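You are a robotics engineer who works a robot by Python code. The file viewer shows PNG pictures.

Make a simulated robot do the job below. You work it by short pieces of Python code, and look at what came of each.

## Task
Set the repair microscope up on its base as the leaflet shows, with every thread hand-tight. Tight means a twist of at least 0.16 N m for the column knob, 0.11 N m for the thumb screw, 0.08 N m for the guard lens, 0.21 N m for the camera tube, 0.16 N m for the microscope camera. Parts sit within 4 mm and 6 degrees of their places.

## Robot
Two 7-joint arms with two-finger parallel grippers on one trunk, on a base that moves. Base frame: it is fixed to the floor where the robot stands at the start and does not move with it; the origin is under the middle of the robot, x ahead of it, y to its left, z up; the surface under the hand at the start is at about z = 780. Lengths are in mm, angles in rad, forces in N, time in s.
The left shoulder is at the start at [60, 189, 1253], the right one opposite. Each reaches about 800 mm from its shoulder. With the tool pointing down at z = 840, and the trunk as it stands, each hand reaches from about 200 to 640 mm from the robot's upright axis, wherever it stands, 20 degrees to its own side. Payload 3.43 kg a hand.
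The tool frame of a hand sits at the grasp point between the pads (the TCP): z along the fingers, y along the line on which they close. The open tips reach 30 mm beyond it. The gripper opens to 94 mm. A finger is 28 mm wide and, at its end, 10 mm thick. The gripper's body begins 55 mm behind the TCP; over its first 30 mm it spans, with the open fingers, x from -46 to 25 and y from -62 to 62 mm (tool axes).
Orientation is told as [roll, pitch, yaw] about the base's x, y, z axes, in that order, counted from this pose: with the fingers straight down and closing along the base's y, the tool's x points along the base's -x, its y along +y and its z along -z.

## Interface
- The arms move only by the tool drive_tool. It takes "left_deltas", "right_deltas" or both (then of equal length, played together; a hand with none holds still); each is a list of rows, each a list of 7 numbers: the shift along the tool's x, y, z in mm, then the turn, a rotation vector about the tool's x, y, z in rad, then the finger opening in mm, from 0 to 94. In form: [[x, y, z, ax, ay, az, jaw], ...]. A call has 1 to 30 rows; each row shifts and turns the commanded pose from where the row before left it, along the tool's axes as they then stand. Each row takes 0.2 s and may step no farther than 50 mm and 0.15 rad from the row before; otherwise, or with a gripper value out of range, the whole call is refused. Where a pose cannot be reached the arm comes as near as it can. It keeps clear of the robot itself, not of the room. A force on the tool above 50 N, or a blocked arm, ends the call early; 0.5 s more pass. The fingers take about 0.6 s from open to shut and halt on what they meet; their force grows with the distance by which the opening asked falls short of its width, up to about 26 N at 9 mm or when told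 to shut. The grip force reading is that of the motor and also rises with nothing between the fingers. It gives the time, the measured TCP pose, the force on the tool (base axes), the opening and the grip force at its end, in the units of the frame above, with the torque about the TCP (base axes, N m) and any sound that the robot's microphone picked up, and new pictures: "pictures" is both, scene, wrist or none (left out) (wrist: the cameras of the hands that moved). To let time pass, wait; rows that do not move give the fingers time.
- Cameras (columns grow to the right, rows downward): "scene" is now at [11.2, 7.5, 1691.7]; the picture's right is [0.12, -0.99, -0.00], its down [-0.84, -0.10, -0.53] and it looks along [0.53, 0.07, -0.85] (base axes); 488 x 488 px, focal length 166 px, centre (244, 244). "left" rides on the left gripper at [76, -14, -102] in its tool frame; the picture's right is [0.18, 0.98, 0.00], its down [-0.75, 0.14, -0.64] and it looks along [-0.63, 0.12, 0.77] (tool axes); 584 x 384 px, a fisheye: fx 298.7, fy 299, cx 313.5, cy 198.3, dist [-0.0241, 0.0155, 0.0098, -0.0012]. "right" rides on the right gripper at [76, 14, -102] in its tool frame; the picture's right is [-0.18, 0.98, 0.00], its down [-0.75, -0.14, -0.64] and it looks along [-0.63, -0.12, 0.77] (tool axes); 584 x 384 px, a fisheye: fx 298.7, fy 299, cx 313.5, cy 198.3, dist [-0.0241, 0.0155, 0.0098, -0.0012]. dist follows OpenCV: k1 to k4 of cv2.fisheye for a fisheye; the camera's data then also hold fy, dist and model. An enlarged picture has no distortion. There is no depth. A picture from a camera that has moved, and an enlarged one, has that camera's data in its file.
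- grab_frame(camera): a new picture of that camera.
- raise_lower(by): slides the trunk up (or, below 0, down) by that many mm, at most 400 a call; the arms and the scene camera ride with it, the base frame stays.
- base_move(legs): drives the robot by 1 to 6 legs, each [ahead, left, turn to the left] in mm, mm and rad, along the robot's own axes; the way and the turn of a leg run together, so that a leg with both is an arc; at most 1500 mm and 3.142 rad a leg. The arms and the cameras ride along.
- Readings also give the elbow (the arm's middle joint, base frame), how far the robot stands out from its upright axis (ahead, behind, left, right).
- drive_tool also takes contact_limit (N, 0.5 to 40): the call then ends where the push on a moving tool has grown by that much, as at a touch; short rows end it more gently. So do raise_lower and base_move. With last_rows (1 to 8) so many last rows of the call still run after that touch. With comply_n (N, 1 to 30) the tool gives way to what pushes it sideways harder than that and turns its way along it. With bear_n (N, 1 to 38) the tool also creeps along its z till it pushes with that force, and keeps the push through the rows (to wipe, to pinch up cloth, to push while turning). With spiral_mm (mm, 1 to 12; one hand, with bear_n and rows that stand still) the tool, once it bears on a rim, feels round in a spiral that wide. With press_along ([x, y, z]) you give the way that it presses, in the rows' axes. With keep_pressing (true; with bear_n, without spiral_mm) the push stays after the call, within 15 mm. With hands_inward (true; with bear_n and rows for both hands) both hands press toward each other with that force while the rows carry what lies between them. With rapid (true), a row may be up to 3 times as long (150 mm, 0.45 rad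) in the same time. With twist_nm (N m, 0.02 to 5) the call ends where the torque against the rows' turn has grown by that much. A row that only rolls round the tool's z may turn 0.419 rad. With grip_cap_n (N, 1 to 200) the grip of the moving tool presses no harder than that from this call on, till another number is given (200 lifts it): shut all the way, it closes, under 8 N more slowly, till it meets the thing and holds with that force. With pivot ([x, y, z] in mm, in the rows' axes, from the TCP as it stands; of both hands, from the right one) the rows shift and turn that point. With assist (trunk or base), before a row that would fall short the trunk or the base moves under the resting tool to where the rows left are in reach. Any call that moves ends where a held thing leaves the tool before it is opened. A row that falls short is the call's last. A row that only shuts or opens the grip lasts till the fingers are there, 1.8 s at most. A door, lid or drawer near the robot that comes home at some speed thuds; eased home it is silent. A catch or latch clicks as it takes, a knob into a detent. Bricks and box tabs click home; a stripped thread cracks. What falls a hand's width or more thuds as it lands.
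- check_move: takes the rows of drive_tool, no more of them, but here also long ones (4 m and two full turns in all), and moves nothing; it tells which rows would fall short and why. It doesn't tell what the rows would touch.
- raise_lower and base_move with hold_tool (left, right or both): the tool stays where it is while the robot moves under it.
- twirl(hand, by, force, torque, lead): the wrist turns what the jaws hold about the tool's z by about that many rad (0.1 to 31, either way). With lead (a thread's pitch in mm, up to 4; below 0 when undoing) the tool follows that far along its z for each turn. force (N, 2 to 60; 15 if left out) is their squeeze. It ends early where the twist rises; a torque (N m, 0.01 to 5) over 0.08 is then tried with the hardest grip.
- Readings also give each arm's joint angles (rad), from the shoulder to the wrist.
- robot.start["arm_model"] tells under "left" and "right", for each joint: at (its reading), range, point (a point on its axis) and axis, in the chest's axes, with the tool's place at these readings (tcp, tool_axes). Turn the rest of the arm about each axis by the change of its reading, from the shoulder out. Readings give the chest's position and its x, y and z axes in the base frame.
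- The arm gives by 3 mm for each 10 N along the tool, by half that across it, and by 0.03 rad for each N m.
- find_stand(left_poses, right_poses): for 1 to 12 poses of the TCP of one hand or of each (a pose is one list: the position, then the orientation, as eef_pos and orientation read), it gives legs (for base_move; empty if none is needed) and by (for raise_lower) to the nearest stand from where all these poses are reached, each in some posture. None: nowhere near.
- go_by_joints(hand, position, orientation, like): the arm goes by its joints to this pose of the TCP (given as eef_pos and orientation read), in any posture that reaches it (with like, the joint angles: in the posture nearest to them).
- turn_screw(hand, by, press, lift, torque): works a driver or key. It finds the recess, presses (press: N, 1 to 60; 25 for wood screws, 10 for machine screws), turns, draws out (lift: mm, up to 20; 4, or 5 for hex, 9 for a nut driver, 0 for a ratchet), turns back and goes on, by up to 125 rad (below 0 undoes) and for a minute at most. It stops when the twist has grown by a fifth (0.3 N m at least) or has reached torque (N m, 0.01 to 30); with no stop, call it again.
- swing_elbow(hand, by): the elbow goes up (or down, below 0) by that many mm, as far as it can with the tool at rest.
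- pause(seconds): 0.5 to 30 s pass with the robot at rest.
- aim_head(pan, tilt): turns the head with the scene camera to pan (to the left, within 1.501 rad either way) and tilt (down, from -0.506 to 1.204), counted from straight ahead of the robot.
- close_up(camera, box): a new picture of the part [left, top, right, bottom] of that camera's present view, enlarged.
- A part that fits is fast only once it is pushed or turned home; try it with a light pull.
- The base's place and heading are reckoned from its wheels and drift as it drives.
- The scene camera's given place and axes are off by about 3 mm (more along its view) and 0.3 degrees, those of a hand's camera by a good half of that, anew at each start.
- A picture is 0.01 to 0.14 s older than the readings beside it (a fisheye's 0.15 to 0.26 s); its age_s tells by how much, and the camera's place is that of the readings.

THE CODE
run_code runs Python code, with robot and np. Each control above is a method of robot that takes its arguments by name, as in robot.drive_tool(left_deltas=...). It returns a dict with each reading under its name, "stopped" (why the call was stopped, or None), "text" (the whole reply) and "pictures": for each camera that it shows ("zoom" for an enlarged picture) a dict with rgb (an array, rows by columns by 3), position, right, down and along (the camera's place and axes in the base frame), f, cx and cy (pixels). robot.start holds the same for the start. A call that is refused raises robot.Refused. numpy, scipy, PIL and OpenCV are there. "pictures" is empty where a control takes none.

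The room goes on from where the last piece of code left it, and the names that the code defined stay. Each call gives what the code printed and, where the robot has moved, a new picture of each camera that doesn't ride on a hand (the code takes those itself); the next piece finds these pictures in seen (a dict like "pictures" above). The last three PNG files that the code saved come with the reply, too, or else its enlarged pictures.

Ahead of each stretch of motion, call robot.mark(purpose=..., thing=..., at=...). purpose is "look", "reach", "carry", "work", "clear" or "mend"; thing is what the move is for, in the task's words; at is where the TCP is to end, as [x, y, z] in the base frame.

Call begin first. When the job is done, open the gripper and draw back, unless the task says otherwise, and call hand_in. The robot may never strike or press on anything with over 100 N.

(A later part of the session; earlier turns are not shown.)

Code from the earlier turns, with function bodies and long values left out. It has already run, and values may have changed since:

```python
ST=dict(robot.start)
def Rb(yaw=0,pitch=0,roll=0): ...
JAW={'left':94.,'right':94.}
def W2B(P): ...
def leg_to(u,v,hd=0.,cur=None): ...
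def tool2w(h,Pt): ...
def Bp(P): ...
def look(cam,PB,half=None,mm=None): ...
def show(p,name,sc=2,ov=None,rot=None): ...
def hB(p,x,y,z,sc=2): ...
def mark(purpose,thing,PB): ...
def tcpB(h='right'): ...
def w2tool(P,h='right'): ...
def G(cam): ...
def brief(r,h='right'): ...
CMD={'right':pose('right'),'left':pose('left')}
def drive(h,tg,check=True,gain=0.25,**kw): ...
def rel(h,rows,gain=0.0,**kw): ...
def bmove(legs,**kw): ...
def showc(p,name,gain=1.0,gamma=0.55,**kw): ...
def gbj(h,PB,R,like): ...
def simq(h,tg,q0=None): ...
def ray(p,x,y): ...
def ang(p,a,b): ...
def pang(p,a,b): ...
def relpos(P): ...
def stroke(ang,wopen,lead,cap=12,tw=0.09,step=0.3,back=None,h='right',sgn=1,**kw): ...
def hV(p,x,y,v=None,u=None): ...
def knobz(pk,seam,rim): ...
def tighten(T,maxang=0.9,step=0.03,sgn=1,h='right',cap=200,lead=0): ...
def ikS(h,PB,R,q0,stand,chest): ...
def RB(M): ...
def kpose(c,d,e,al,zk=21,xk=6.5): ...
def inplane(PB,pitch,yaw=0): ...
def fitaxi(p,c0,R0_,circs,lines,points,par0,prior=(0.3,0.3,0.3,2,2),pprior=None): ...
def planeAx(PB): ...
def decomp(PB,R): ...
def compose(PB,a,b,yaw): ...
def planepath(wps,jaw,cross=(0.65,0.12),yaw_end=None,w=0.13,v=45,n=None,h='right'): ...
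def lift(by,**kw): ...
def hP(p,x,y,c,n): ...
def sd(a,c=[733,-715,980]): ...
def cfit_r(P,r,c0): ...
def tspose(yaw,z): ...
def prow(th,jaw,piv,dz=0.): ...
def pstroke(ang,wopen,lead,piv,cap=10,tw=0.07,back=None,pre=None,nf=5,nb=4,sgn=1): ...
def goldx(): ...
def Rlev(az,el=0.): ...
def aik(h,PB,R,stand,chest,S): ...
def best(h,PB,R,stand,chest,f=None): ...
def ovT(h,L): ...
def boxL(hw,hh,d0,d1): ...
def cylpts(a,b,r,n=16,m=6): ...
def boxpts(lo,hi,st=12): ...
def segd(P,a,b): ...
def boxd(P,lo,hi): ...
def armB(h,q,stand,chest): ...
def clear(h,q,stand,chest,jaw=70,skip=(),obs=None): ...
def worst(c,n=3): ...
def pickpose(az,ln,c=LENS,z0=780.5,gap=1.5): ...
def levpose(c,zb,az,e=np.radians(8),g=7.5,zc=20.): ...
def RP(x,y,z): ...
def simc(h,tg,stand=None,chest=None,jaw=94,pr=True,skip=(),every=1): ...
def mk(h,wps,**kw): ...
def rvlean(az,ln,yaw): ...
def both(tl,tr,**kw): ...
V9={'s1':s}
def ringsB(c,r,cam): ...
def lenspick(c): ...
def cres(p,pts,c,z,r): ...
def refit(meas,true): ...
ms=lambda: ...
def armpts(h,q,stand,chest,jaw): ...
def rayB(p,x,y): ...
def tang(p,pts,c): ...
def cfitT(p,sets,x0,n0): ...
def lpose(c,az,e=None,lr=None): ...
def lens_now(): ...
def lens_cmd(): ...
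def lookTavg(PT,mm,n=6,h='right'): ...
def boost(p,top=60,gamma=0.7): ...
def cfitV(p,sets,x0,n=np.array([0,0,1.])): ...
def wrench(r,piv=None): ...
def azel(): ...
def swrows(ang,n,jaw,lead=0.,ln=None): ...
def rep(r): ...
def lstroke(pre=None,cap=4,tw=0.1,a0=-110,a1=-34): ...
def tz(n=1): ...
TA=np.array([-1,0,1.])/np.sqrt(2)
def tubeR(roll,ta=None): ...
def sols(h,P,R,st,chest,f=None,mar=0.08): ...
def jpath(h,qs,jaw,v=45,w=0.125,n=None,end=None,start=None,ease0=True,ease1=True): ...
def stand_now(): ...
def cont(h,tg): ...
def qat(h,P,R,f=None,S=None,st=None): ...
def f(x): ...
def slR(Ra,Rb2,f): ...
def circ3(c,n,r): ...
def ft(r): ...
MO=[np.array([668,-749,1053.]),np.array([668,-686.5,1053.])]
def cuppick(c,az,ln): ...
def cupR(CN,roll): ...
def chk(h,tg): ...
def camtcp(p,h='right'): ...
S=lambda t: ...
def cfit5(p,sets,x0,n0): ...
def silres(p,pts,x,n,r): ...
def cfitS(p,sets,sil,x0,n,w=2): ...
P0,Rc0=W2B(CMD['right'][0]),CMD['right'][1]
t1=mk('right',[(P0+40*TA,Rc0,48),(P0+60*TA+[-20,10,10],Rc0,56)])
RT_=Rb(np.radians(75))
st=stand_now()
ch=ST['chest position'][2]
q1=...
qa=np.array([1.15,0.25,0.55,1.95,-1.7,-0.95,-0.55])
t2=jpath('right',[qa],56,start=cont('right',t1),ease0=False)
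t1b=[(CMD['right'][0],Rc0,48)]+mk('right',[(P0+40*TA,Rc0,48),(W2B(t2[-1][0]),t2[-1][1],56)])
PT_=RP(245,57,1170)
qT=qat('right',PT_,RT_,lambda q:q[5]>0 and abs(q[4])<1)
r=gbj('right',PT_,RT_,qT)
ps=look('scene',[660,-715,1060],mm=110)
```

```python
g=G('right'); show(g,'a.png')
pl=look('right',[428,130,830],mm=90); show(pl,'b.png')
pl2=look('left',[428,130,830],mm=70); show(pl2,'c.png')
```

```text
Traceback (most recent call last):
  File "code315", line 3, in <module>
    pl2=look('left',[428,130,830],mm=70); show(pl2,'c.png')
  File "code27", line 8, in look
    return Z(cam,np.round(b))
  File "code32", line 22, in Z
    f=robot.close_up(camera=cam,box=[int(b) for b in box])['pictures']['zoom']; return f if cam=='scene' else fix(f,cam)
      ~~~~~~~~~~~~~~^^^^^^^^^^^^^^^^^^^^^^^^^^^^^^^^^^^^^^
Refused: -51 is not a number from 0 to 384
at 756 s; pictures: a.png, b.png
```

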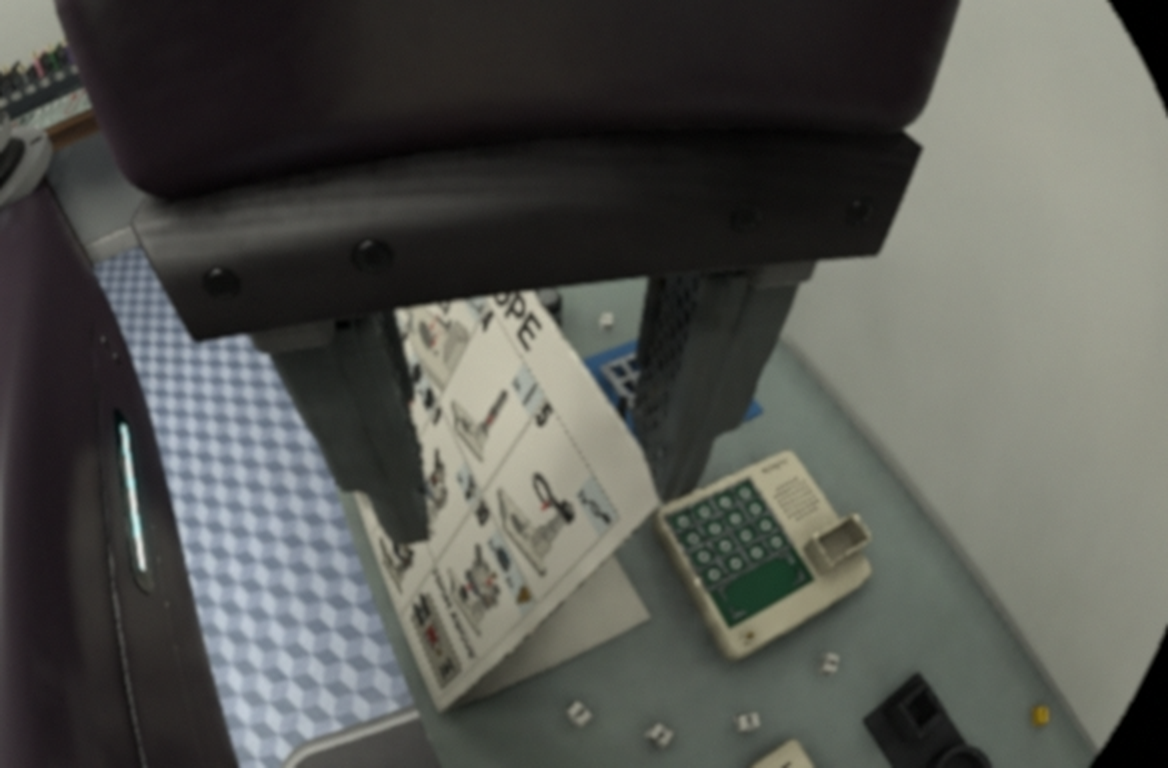

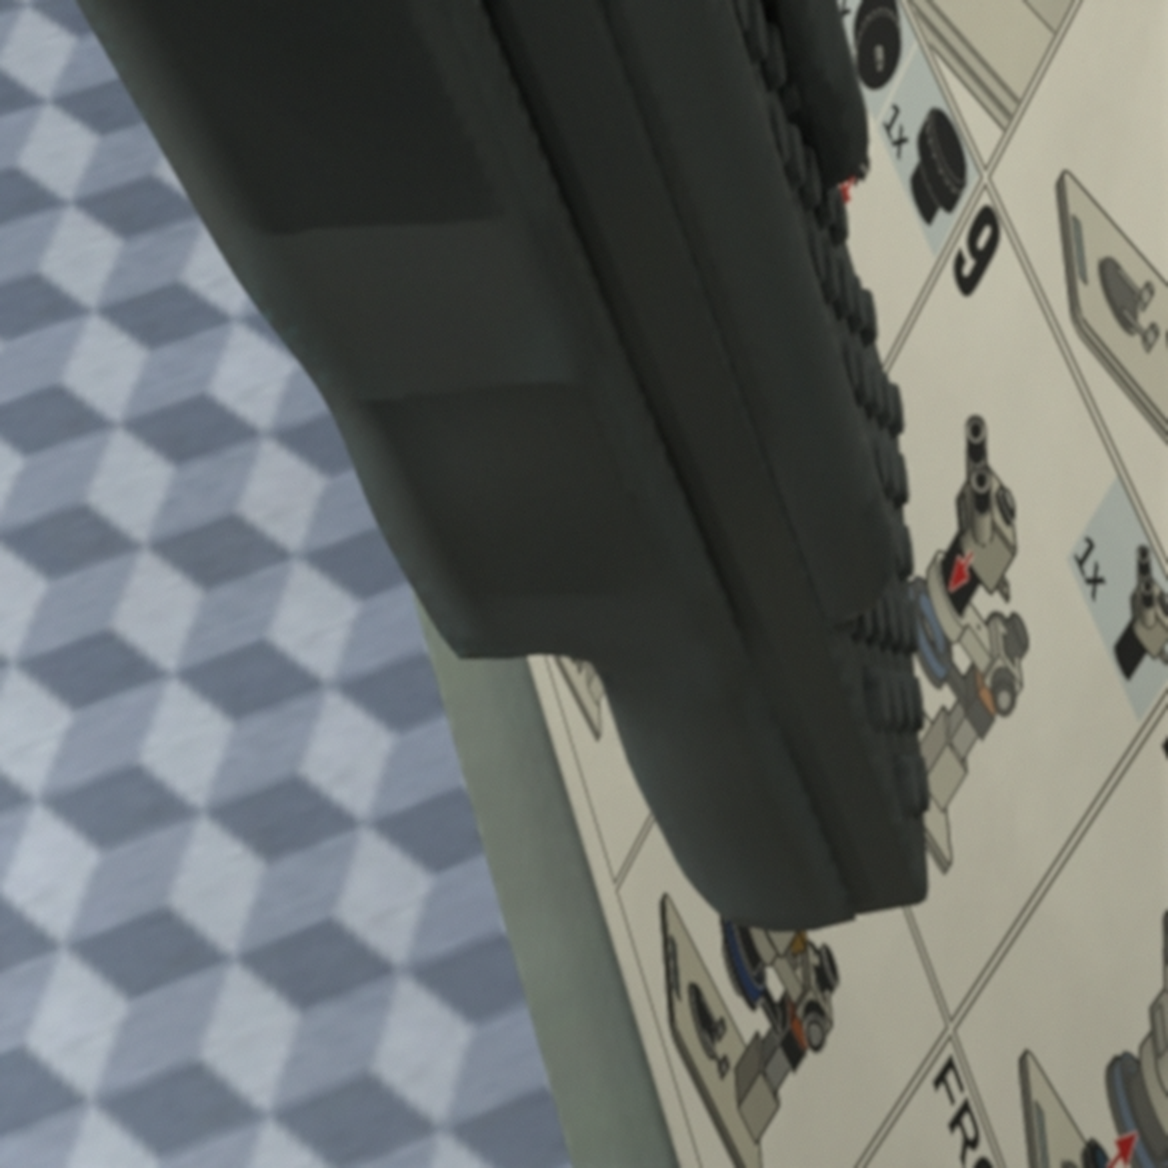

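```python
mark('reach','camera tube',[685,257,820])
r=bmove([leg_to(440,200)])
print(tcpB(),tcpB('left'))
g=G('right'); show(g,'a.png')
p=look('right',[685,257,800],mm=60); V9['ct']=p; showc(p,'b.png',ov=[circ3([685,257,780.5],[0,0,1],17)])
```

```text
t 758.8 stopped None robot at [434.4  192.58] heading -0.05
[ 682.45  253.04 1170.2 ] [ 702.16  638.29 1148.72]
at 759 s; pictures: scene, a.png, b.png
```

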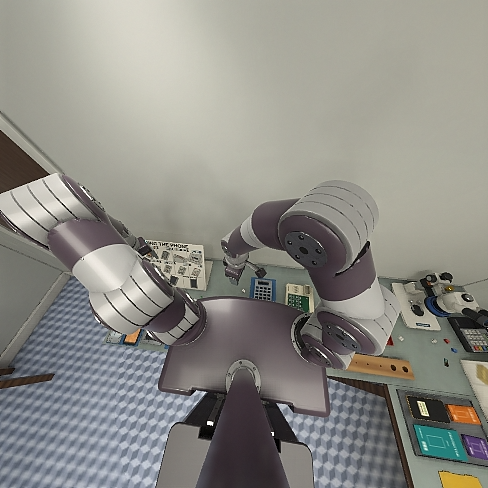

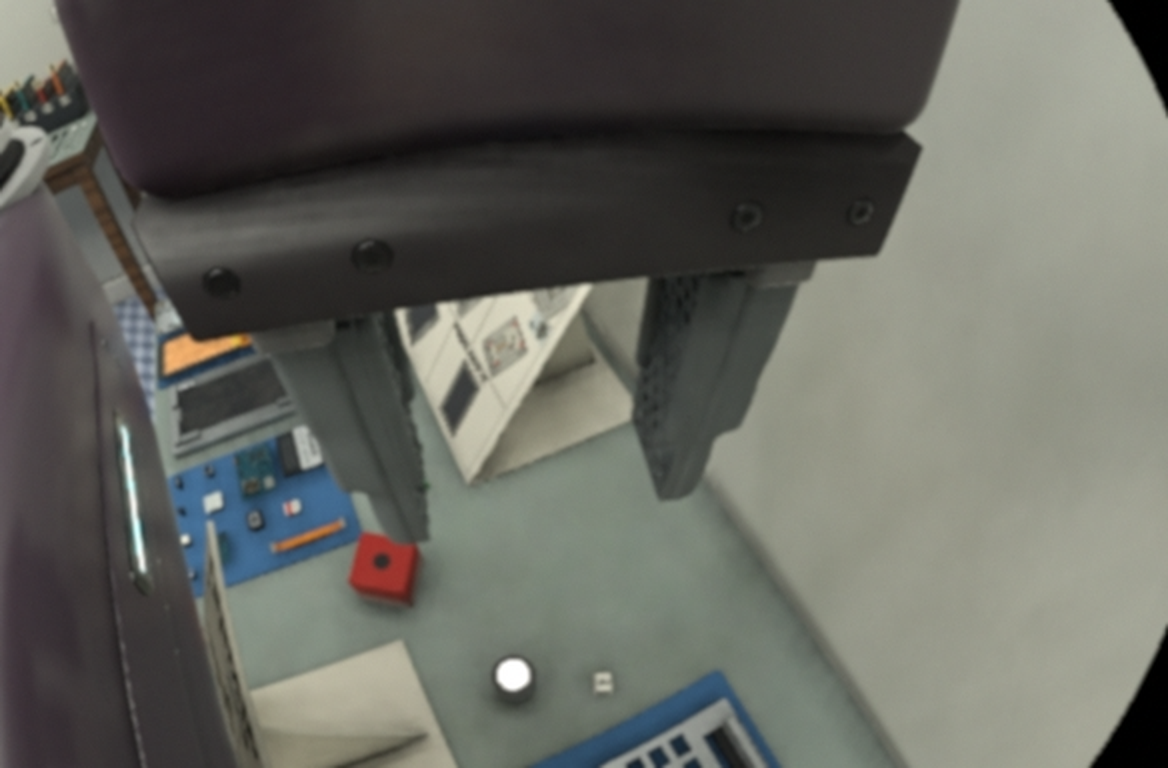

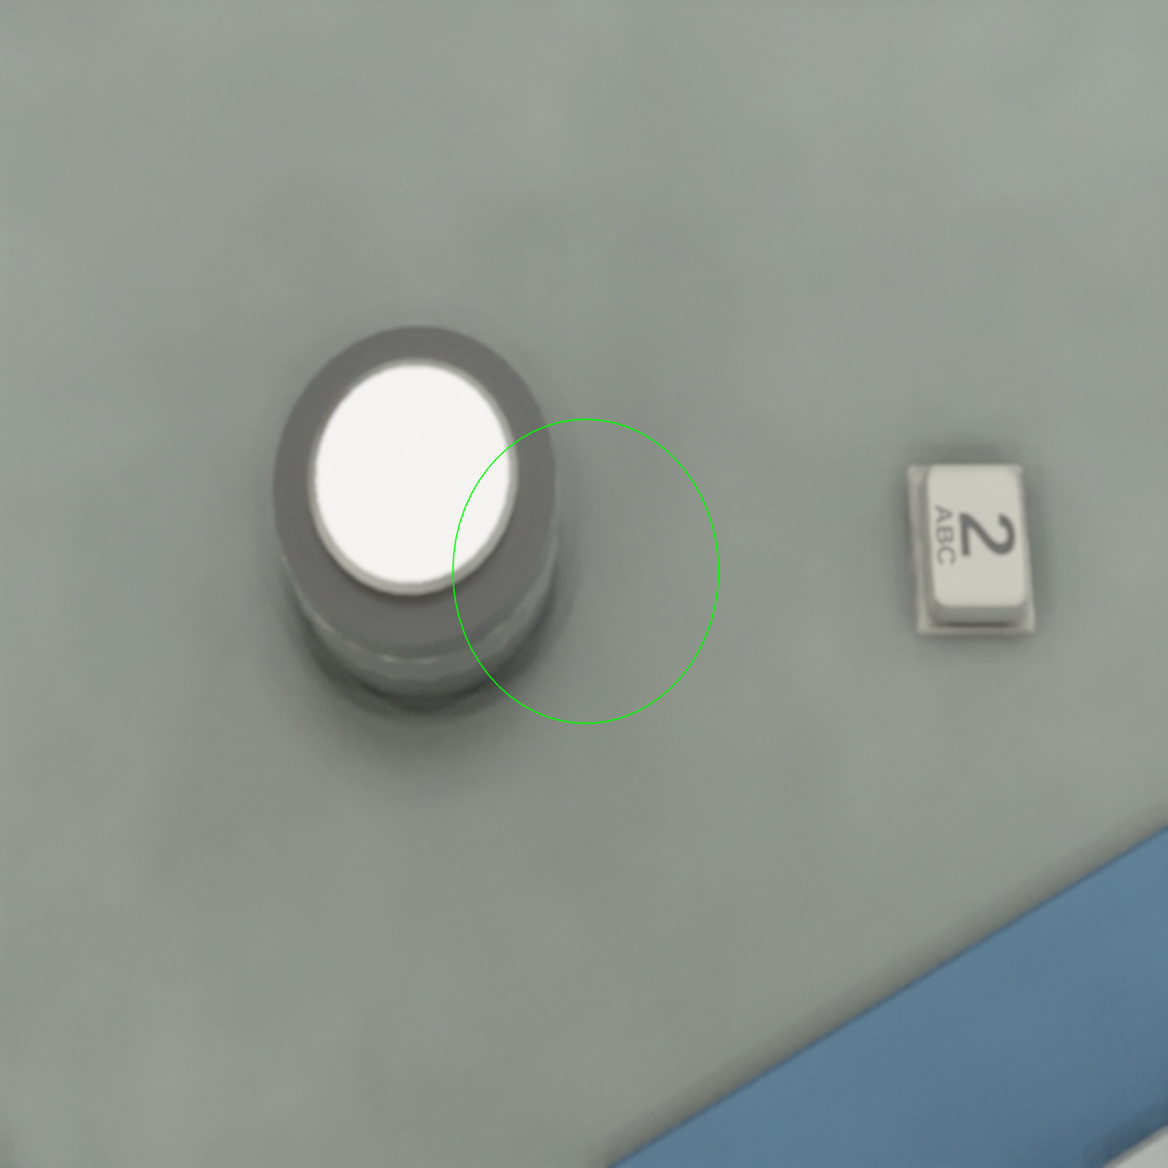

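```python
def cfit2(p,pts,z):
    P=np.array([hB(p,*q,z)[:2] for q in pts]); A=np.c_[2*P,np.ones(len(P))]; s=np.linalg.lstsq(A,(P**2).sum(1),rcond=None)[0]; return s[:2],np.sqrt(s[2]+s[:2]@s[:2])
sp=[(308,478),(335,395),(412,357),(490,392),(517,470),(490,555),(412,596),(338,562)]
tp=[(273,490),(310,378),(416,326),(520,372),(557,485),(520,598),(416,652),(312,603)]
for z in (812,818,824): print(z,cfit2(p,sp,z),cfit2(p,tp,z-4))
print(hB(p,428,715,780.5))
print('leaf top',hB(g,210,522,1065),'foot',hB(g,402,640,781),'key',hB(p,970,550,785),'cam',hB(g,382,562,827))
TU=np.array([666.,263.,780.5])
Rg=Rb(np.radians(85)); Pp=np.r_[TU[:2],885]
tg=mk('right',[(np.array([680,258,1050.]),Rb(np.radians(82)),56),(Pp,Rg,56)])
print(chk('right',tg+[(Bp(Pp-[0,0,33]),Rg,56),(Bp(Pp-[0,0,66]),Rg,56)])); Q=simc('right',tg+[(Bp(Pp-[0,0,66]),Rg,56)])
```

```text
812 (array([668.06, 270.4 ]), np.float64(12.867072246570192)) (array([668.09, 269.98]), np.float64(17.6352992763158))
818 (array([667.83, 269.28]), np.float64(12.699597979045882)) (array([667.87, 268.87]), np.float64(17.407737665569574))
824 (array([667.61, 268.15]), np.float64(12.53212371151609)) (array([667.64, 267.75]), np.float64(17.1801760547961))
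[660.28 250.92 780.5 ]
leaf top [ 563.44  325.72 1065.  ] foot [595.67 340.24 781.  ] key [729.67 237.07 785.  ] cam [607.8  393.87 827.  ]
every row is in reach
0 [ 682.  254. 1149.] [-0.93  0.26  0.34  2.08  0.    0.46 -0.41] [0.] [('leaf', 115, 't1'), ('wall', 169, 'hous2')]
1 [ 681.  256. 1105.] [-0.93  0.36  0.41  2.05  0.    0.33 -0.45] [0.] [('leaf', 102, 't1'), ('wall', 170, 'hous2')]
2 [ 680.  257. 1062.] [-0.94  0.47  0.46  2.    0.01  0.21 -0.49] [0.] [('leaf', 91, 'hous2'), ('wall', 172, 'hous2')]
3 [ 677.  259. 1019.] [-0.95  0.59  0.51  1.93  0.01  0.11 -0.51] [0.] [('leaf', 73, 'hous2'), ('wall', 175, 'hous2')]
4 [674. 260. 976.] [-0.96  0.72  0.55  1.84  0.03  0.03 -0.53] [0.1] [('leaf', 69, 'hous2'), ('table', 165, 't1')]
5 [670. 262. 932.] [-0.97  0.84  0.6   1.73 -0.02 -0.02 -0.47] [0.2] [('leaf', 76, 'hous'), ('table', 122, 't1')]
6 [667. 263. 900.] [-0.98  0.94  0.61  1.64 -0.03 -0.06 -0.47] [0.] [('leaf', 79, 'wrist'), ('table', 90, 't1')]
7 [666. 263. 885.] [-0.99  0.99  0.61  1.6  -0.02 -0.07 -0.47] [0.] [('table', 75, 't2'), ('leaf', 78, 'wrist')]
8 [666. 263. 819.] [-0.99  1.23  0.6   1.4  -0.02 -0.08 -0.48] [0.1] [('table', 9, 't1'), ('leaf', 78, 'fore')]
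at 759 s; pictures: scene
```

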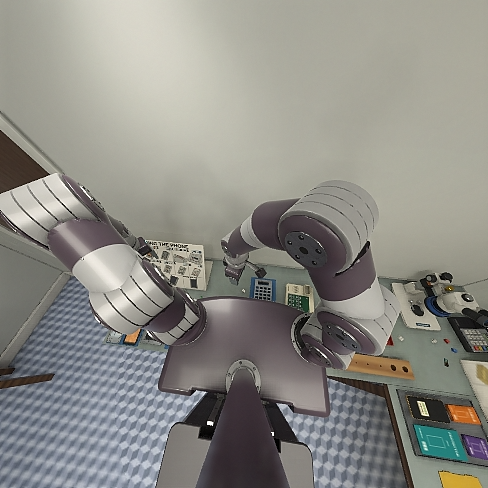

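```python
TU=np.array([667.5,268.,780.5]); Pp=np.r_[TU[:2],880]
tg=mk('right',[(np.array([682,260,1050.]),Rb(np.radians(82)),56),(Pp,Rg,56)])
r=drive('right',tg); brief(r)
p=look('right',TU+[0,0,22],mm=38); V9['ct2']=p; showc(p,'a.png',ov=[circ3(TU,[0,0,1],17)])
pq=look('right',[608,394,805],mm=60); V9['cam2']=pq; showc(pq,'b.png')
```

```text
t=761.1 right B=[665.8  265.79 881.1 ] eul=[ 0.11 -0.29 85.04] F=[ 0.3  -0.33  0.2 ] T=[-0.01  0.   -0.03] w=56.1 g=0.1 q=[-0.99  1.04  0.54  1.64 -0.05 -0.09 -0.44] chest=1316.8 stopped=None
    stops so far : 1
at 761 s; pictures: scene, a.png, b.png
```

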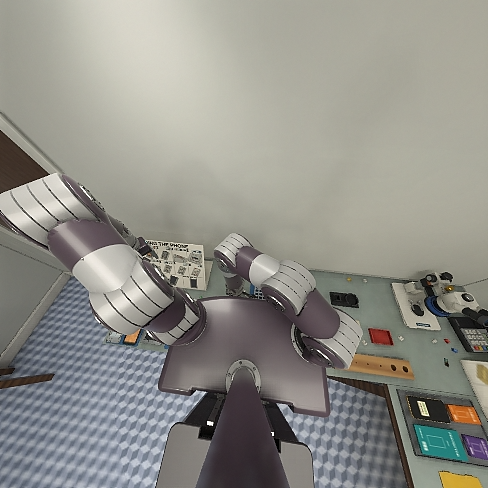

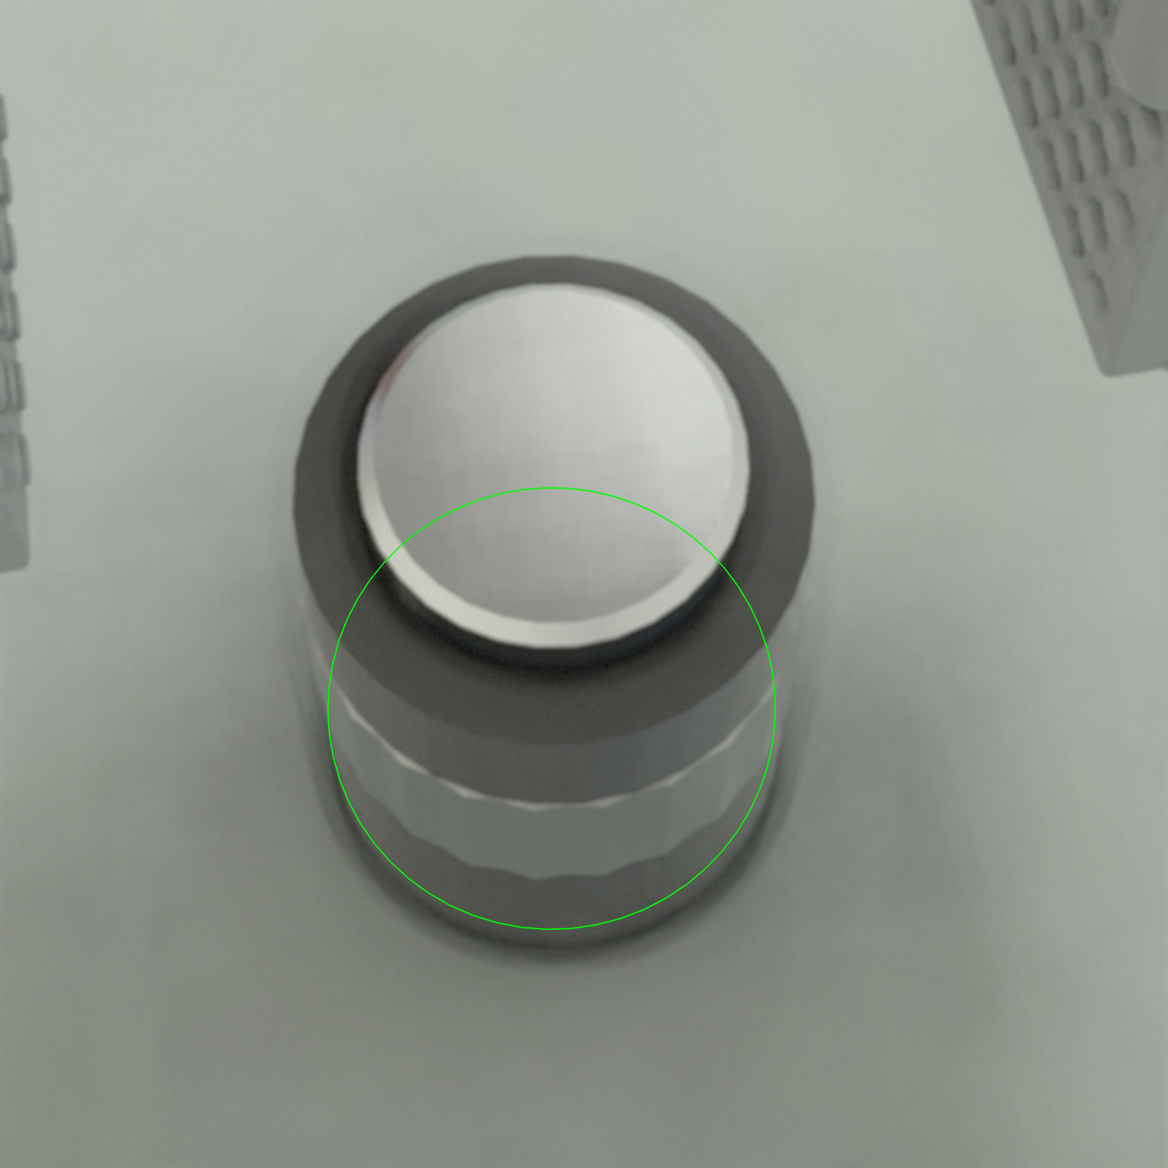

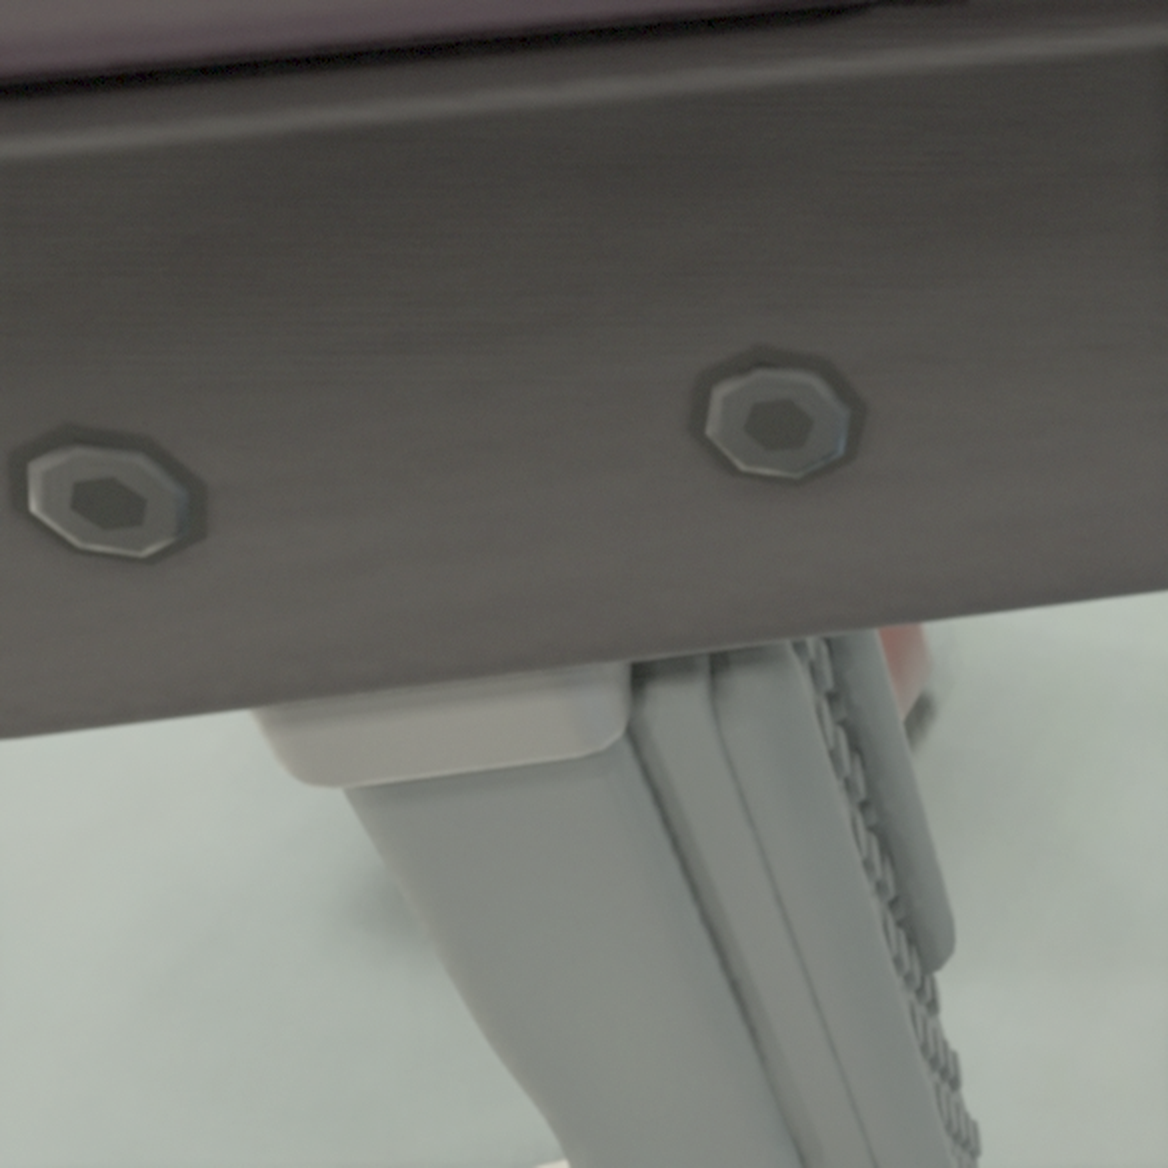

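```python
bot=[(332,765),(352,820),(400,882),(470,928),(550,945),(630,930),(705,885),(755,820),(773,765)]
tp=[(293,505),(315,395),(395,303),(470,268),(553,255),(640,268),(720,310),(790,395),(815,500),(790,605),(720,692),(640,733),(555,745),(470,733),(385,688),(318,605)]
sp=[(357,462),(385,370),(455,308),(553,283),(650,307),(722,372),(749,465),(722,560),(650,625),(553,649),(455,625),(385,560)]
c0,r0=cfit2(p,bot,780.5); print(c0,r0)
for z in (808,812,816,820,824): print(z,cfit2(p,tp,z),cfit2(p,sp,z+3))
g0={'right':robot.grab_frame(camera='right')['pictures']['right']}
pc,Rc=camtcp(p); print(W2B(pc),W2B(CMD['right'][0]),W2B(p['position']))
```

```text
[667.35 267.03] 17.01906419781981
808 (array([668.84, 272.02]), np.float64(18.13584095593558)) (array([668.97, 272.58]), np.float64(13.476758731231007))
812 (array([668.34, 270.19]), np.float64(17.720836308164717)) (array([668.46, 270.71]), np.float64(13.162983306153116))
816 (array([667.84, 268.36]), np.float64(17.30583166039552)) (array([667.95, 268.84]), np.float64(12.849207881038327))
820 (array([667.34, 266.53]), np.float64(16.890827012629835)) (array([667.43, 266.97]), np.float64(12.535432455965127))
824 (array([666.84, 264.7 ]), np.float64(16.47582236486086)) (array([666.92, 265.09]), np.float64(12.22165703091053))
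[665.63 265.23 880.8 ] [667.05 267.38 880.24] [646.99 192.12 982.8 ]
at 761 s; pictures: none, as the robot has not moved
```

```python
Pt=W2B(CMD['right'][0])+np.array([1.4,1.2,817.5-880.8])
mark('reach','camera tube',Pt)
tg=mk('right',[(Pt,Rg,48)],v=25)
r=drive('right',tg); brief(r)
p=look('right',TU+[0,0,22],mm=38); showc(p,'a.png')
bot_=None
g0={'right':robot.grab_frame(camera='right')['pictures']['right']}
pc,Rc=camtcp(p); print(W2B(pc))
T0=W2B(pc+Rc@np.array([0,0,37.]))
showc(p,'a.png',ov=[circ3(T0,[0,0,1],17),circ3(T0+[0,0,38.5],[0,0,1],17)])
```

```text
t=762.7 right B=[669.52 267.35 816.  ] eul=[ 0.    0.23 85.04] F=[-0.88  0.77  0.2 ] T=[0.02 0.02 0.01] w=48.4 g=0.0 q=[-0.99  1.27  0.52  1.43  0.03 -0.07 -0.52] chest=1316.8 stopped=None
    stops so far : 1
[669.67 267.49 817.37]
at 763 s; pictures: scene, a.png
```

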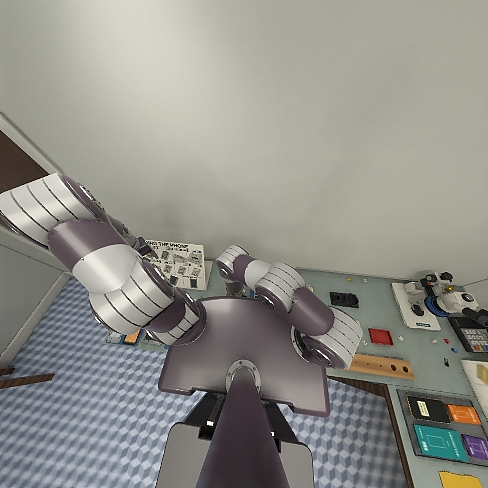

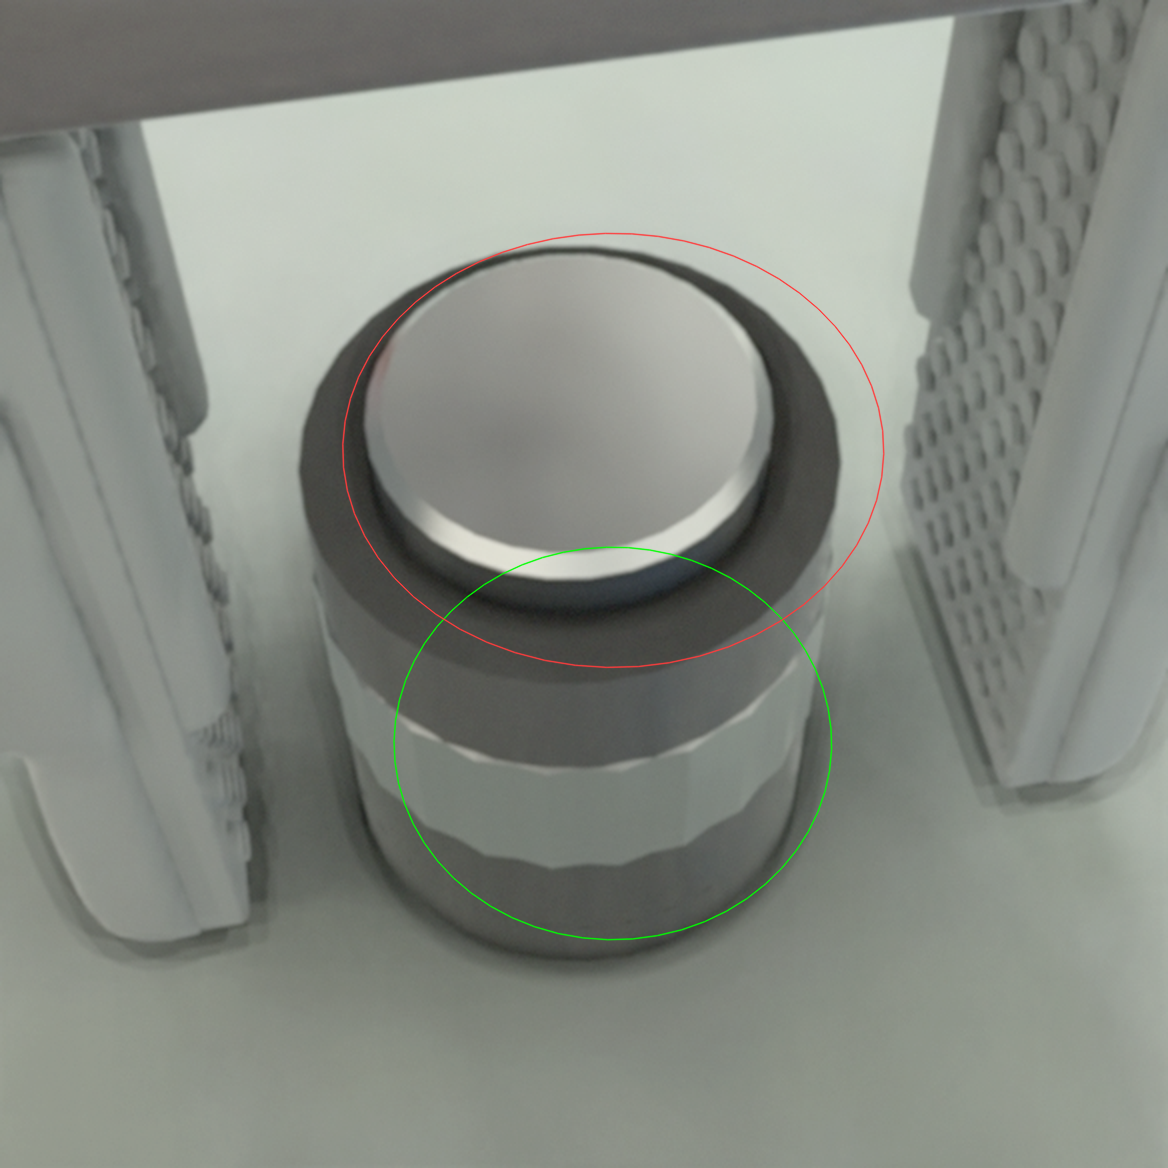

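```python
bot=[(362,810),(385,868),(440,922),(505,950),(575,960),(650,947),(715,915),(765,862),(793,795)]
tp=[(299,465),(325,372),(400,295),(480,258),(570,246),(660,258),(740,295),(812,365),(840,460),(815,560),(745,632),(660,672),(570,682),(480,670),(395,632),(325,560)]
x,e=cfitV(p,[(bot,0,17),(tp,38.5,17)],TU); print(x,e)
TT=Rc.T@(Bp(x)-pc); print(TT)
r=rel('right',[[TT[0],TT[1]*0.9,0,0,0,0,42],[0,0,0,0,0,0,20]],grip_cap_n=15)
p=look('right',TU+[0,0,22],mm=38); V9['ct3']=p
g0={'right':robot.grab_frame(camera='right')['pictures']['right']}
pc,Rc=camtcp(p); T0=W2B(pc+Rc@np.array([0,0,37.]))
showc(p,'a.png',ov=[circ3(T0,[0,0,1],17),circ3(T0+[0,0,38.5],[0,0,1],17)])
```

```text
[666.7  266.54 780.81] 0.34922662556110634
[ 1.02  2.99 36.56]
t=764.0 right B=[666.3  266.78 817.  ] eul=[-0.34  0.17 84.92] F=[-0.34  0.78  0.7 ] T=[ 0.   -0.02 -0.02] w=33.0 g=14.4 q=[-1.    1.26  0.54  1.43  0.05 -0.09 -0.53] chest=1316.8 stopped=None
    stops so far : 1
at 764 s; pictures: scene, a.png
```

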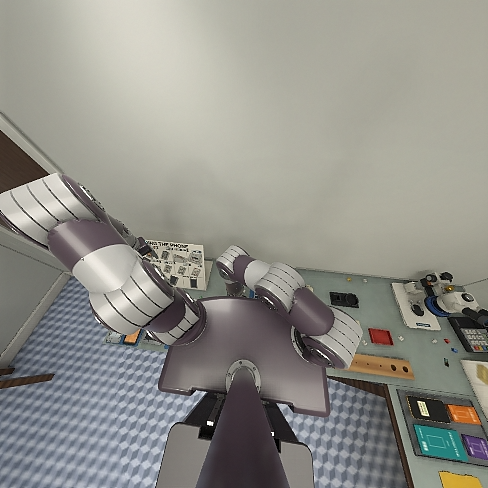

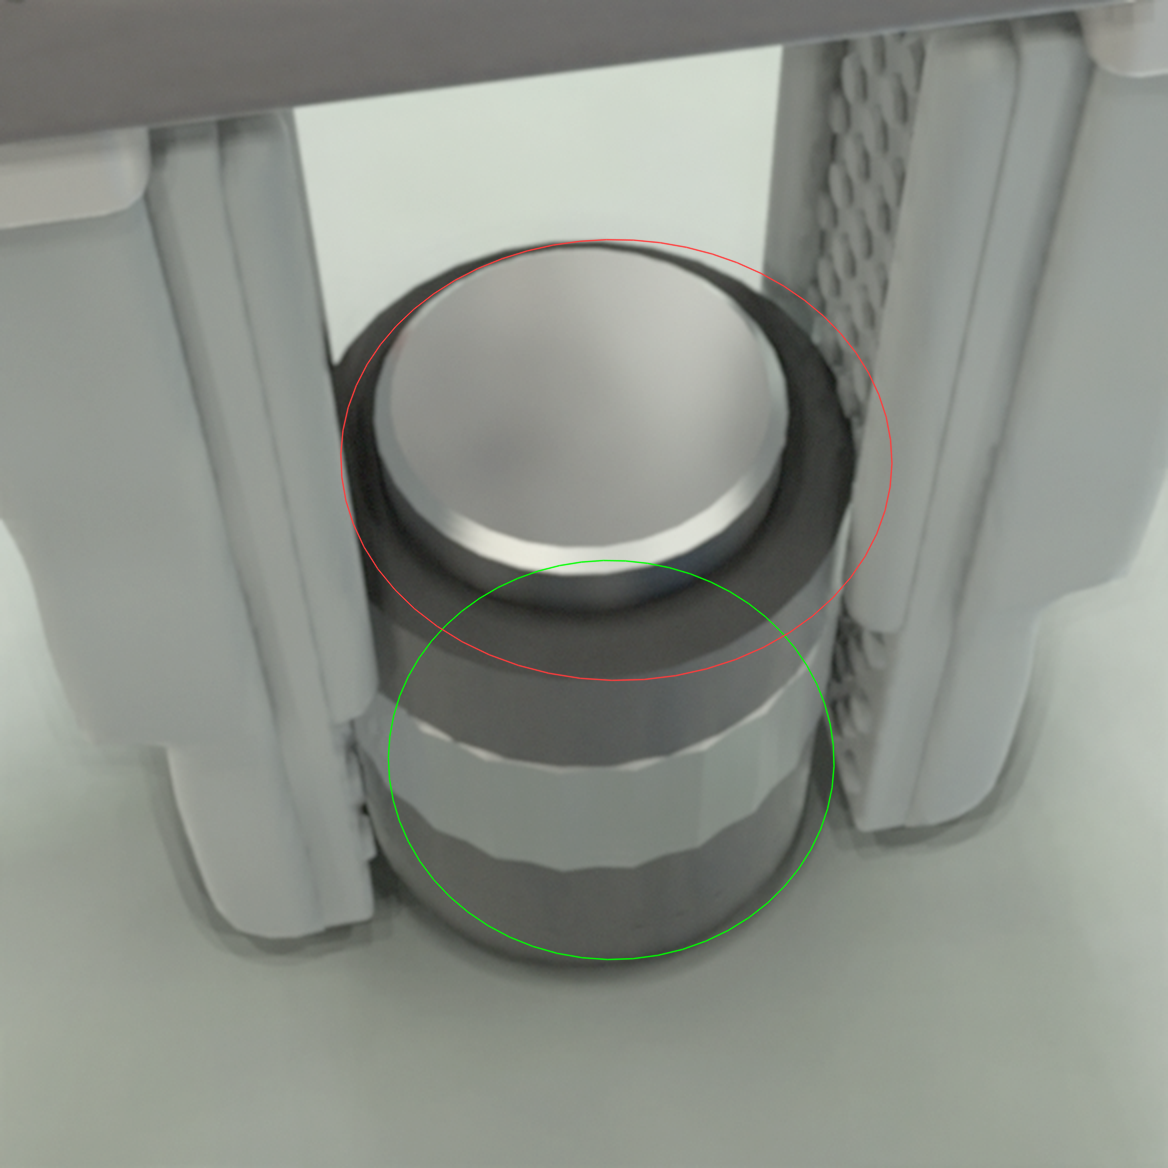

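```python
bot=[(385,858),(440,922),(505,955),(580,968),(655,955),(725,920),(778,865),(806,800)]
tp=[(334,365),(405,292),(490,252),(582,241),(672,253),(755,290),(826,362),(855,458),(830,558),(758,630),(672,670),(580,680),(488,668),(402,628)]
x,e=cfitV(p,[(bot,0,17),(tp,38.5,17)],TU); print(x,e,w2tool(Bp(x),'right'))
print(cfit5(p,[(bot,0,17),(tp,38.5,17)],x,[0,0,1.]))
TT=np.array(w2tool(Bp(x),'right')).ravel()
```

```text
[666.27 265.97 781.9 ] 0.2675516723661701 [ 0.91  0.51 35.39]
(array([666.31, 265.84, 781.65]), array([0.  , 0.01, 1.  ]), np.float64(0.14505336803239854))
at 764 s; pictures: none, as the robot has not moved
```

```python
for z in (1170,1121,1080):
    print(z,sols('right',np.array([740,-716,z]),Rb(np.radians(95)),(454,-156,0),1316,lambda q:abs(q[4])<1))
mark('carry','camera tube',[740,-716,1083])
P0=W2B(CMD['right'][0])
tg=mk('right',[(P0+[2,0,60],Rg,20),(np.array([690,245,1050.]),Rg,20),(np.array([700,170,1175.]),Rg,20)])
Q=simc('right',tg,every=2)
r=drive('right',tg); brief(r)
```

```text
1170 (np.float64(2.28), np.float64(2.36), array([ 1.03,  0.56,  0.21,  1.6 , -0.  ,  0.78, -2.69]), np.float64(0.18))
1121 (np.float64(2.28), np.float64(2.48), array([ 1.03,  0.65,  0.23,  1.6 , -0.  ,  0.66, -2.69]), np.float64(0.3))
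1080 (np.float64(2.28), np.float64(2.6), array([ 1.03,  0.71,  0.31,  1.54, -0.  ,  0.58, -2.69]), np.float64(0.32))
0 [667. 268. 839.] [-0.99  1.19  0.55  1.48 -0.01 -0.08 -0.48] [0.1] [('table', 29, 't1'), ('leaf', 78, 'fore')]
2 [674. 261. 927.] [-0.96  0.89  0.56  1.73 -0.04 -0.03 -0.48] [0.1] [('leaf', 82, 'hous'), ('table', 117, 't1')]
4 [ 685.  250. 1015.] [-0.91  0.64  0.46  1.96  0.02  0.08 -0.59] [0.] [('leaf', 83, 'hous2'), ('wall', 167, 'hous2')]
6 [ 694.  218. 1095.] [-0.82  0.38  0.39  2.14  0.01  0.23 -0.67] [0.] [('leaf', 124, 'hous2'), ('wall', 159, 'hous2')]
8 [ 699.  178. 1162.] [-0.7   0.16  0.3   2.27  0.    0.41 -0.79] [0.] [('wall', 154, 'hous2'), ('leaf', 154, 't1')]
9 [ 700.  170. 1175.] [-0.68  0.12  0.28  2.29  0.    0.45 -0.81] [0.] [('wall', 153, 'hous2'), ('leaf', 161, 't1')]
t=766.4 right B=[ 698.15  168.84 1176.3 ] eul=[-0.06 -0.23 84.98] F=[-0.79  0.73 -1.1 ] T=[-0.03 -0.01 -0.04] w=33.0 g=14.9 q=[-0.68  0.06  0.34  2.27  0.01  0.47 -0.81] chest=1316.4 stopped=None
    stops so far : 1
at 766 s; pictures: scene
```

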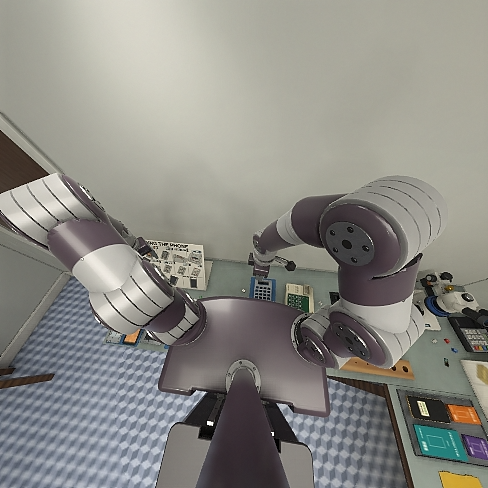

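```python
r=bmove([leg_to(454,-150)])
print(tcpB(),tcpB('left'))
ps=look('scene',[730,-715,1030],mm=130); V9['port0']=ps
showc(ps,'a.png',ov=[circ3([740,-715.5,1047],[0,0,1],12.7),circ3(MO[0]+41.4*TA,TA,18.38),circ3(MO[1]+41.4*TA,TA,18.38)])
```

```text
t 769.0 stopped None robot at [ 456.99 -147.8 ] heading 0.7
[ 719.04 -168.36 1176.09] [ 717.37  299.39 1149.14]
at 769 s; pictures: scene, a.png
```

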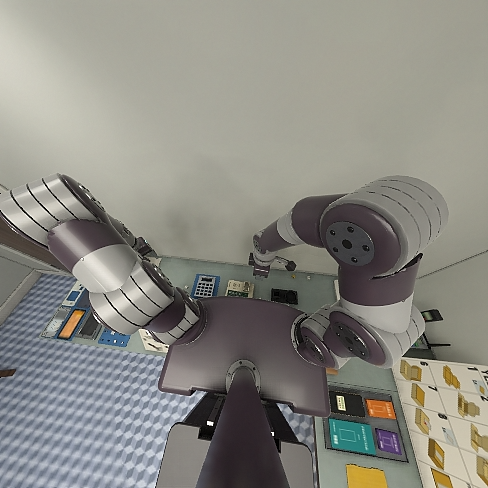

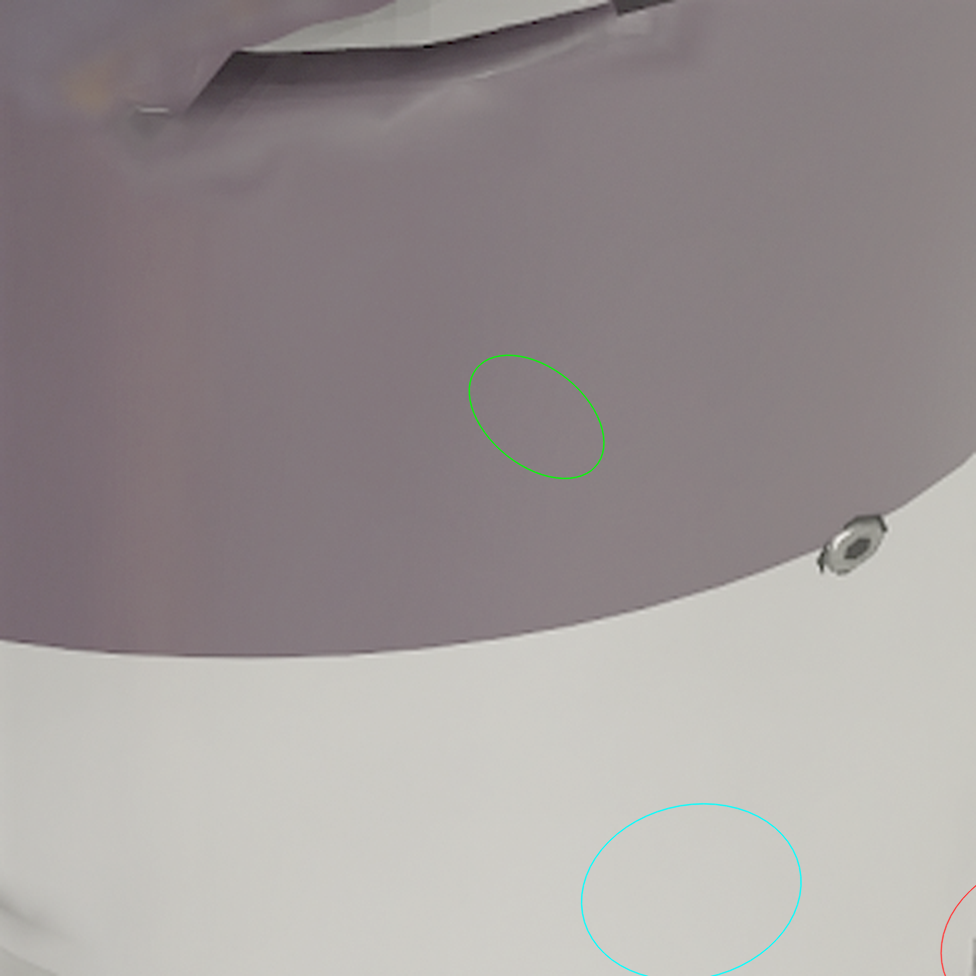

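```python
Rp=Rb(np.radians(95))
tg=mk('right',[(np.array([765,-340,1170.]),Rb(np.radians(88)),20),(np.array([748,-640,1150.]),Rp,20),(np.array([740,-716,1128.]),Rp,20)])
print(chk('right',tg)); Q=simc('right',tg,every=2)
if Q[:,7].max()<1:
    r=drive('right',tg); brief(r)
    p=look('right',[740,-716,1065],mm=50); V9['port1']=p
    T0=W2B(tool2w('right',TT)[0])
    showc(p,'a.png',ov=[circ3([740,-715.5,1047],[0,0,1],12.7),circ3(T0,[0,0,1],17)])
    show(G('right'),'b.png')
```

```text
every row is in reach
0 [ 725. -190. 1175.] [-0.59  0.05  0.35  2.29  0.01  0.45 -0.9 ] [0.] [('wall', 126, 'hous2'), ('leaf', 210, 't1')]
2 [ 748. -275. 1172.] [-0.23  0.02  0.37  2.34  0.01  0.42 -1.28] [0.] [('wall', 103, 'hous2'), ('leaf', 273, 'hous')]
4 [ 764. -362. 1169.] [ 0.13  0.05  0.37  2.3   0.    0.42 -1.66] [0.] [('wall', 88, 'hous2'), ('ep2', 295, 'cam')]
6 [ 759. -450. 1163.] [ 0.46  0.12  0.37  2.23 -0.    0.43 -2.03] [0.] [('wall', 93, 'hous2'), ('tubes', 230, 't1')]
8 [ 754. -538. 1157.] [ 0.73  0.25  0.34  2.07 -0.    0.49 -2.33] [0.] [('wall', 97, 'hous2'), ('ep2', 150, 't1')]
10 [ 749. -626. 1150.] [ 0.92  0.42  0.28  1.85 -0.    0.59 -2.56] [0.] [('ep2', 87, 't1'), ('tubes', 89, 't1')]
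12 [ 742. -701. 1132.] [ 1.04  0.62  0.23  1.62 -0.    0.68 -2.68] [0.] [('head', 55, 't1'), ('ep2', 59, 't1')]
13 [ 740. -716. 1128.] [ 1.06  0.66  0.21  1.57 -0.    0.7  -2.7 ] [0.] [('head', 51, 't1'), ('ep2', 57, 't1')]
t=772.9 right B=[ 740.61 -715.39 1128.6 ] eul=[-0.06 -0.06 94.78] F=[ 0.09  0.5  -0.7 ] T=[-0.01 -0.03  0.  ] w=33.0 g=15.2 q=[ 1.06  0.64  0.24  1.55  0.    0.7  -2.7 ] chest=1315.6 stopped=None
    stops so far : 1
at 773 s; pictures: scene, a.png, b.png
```

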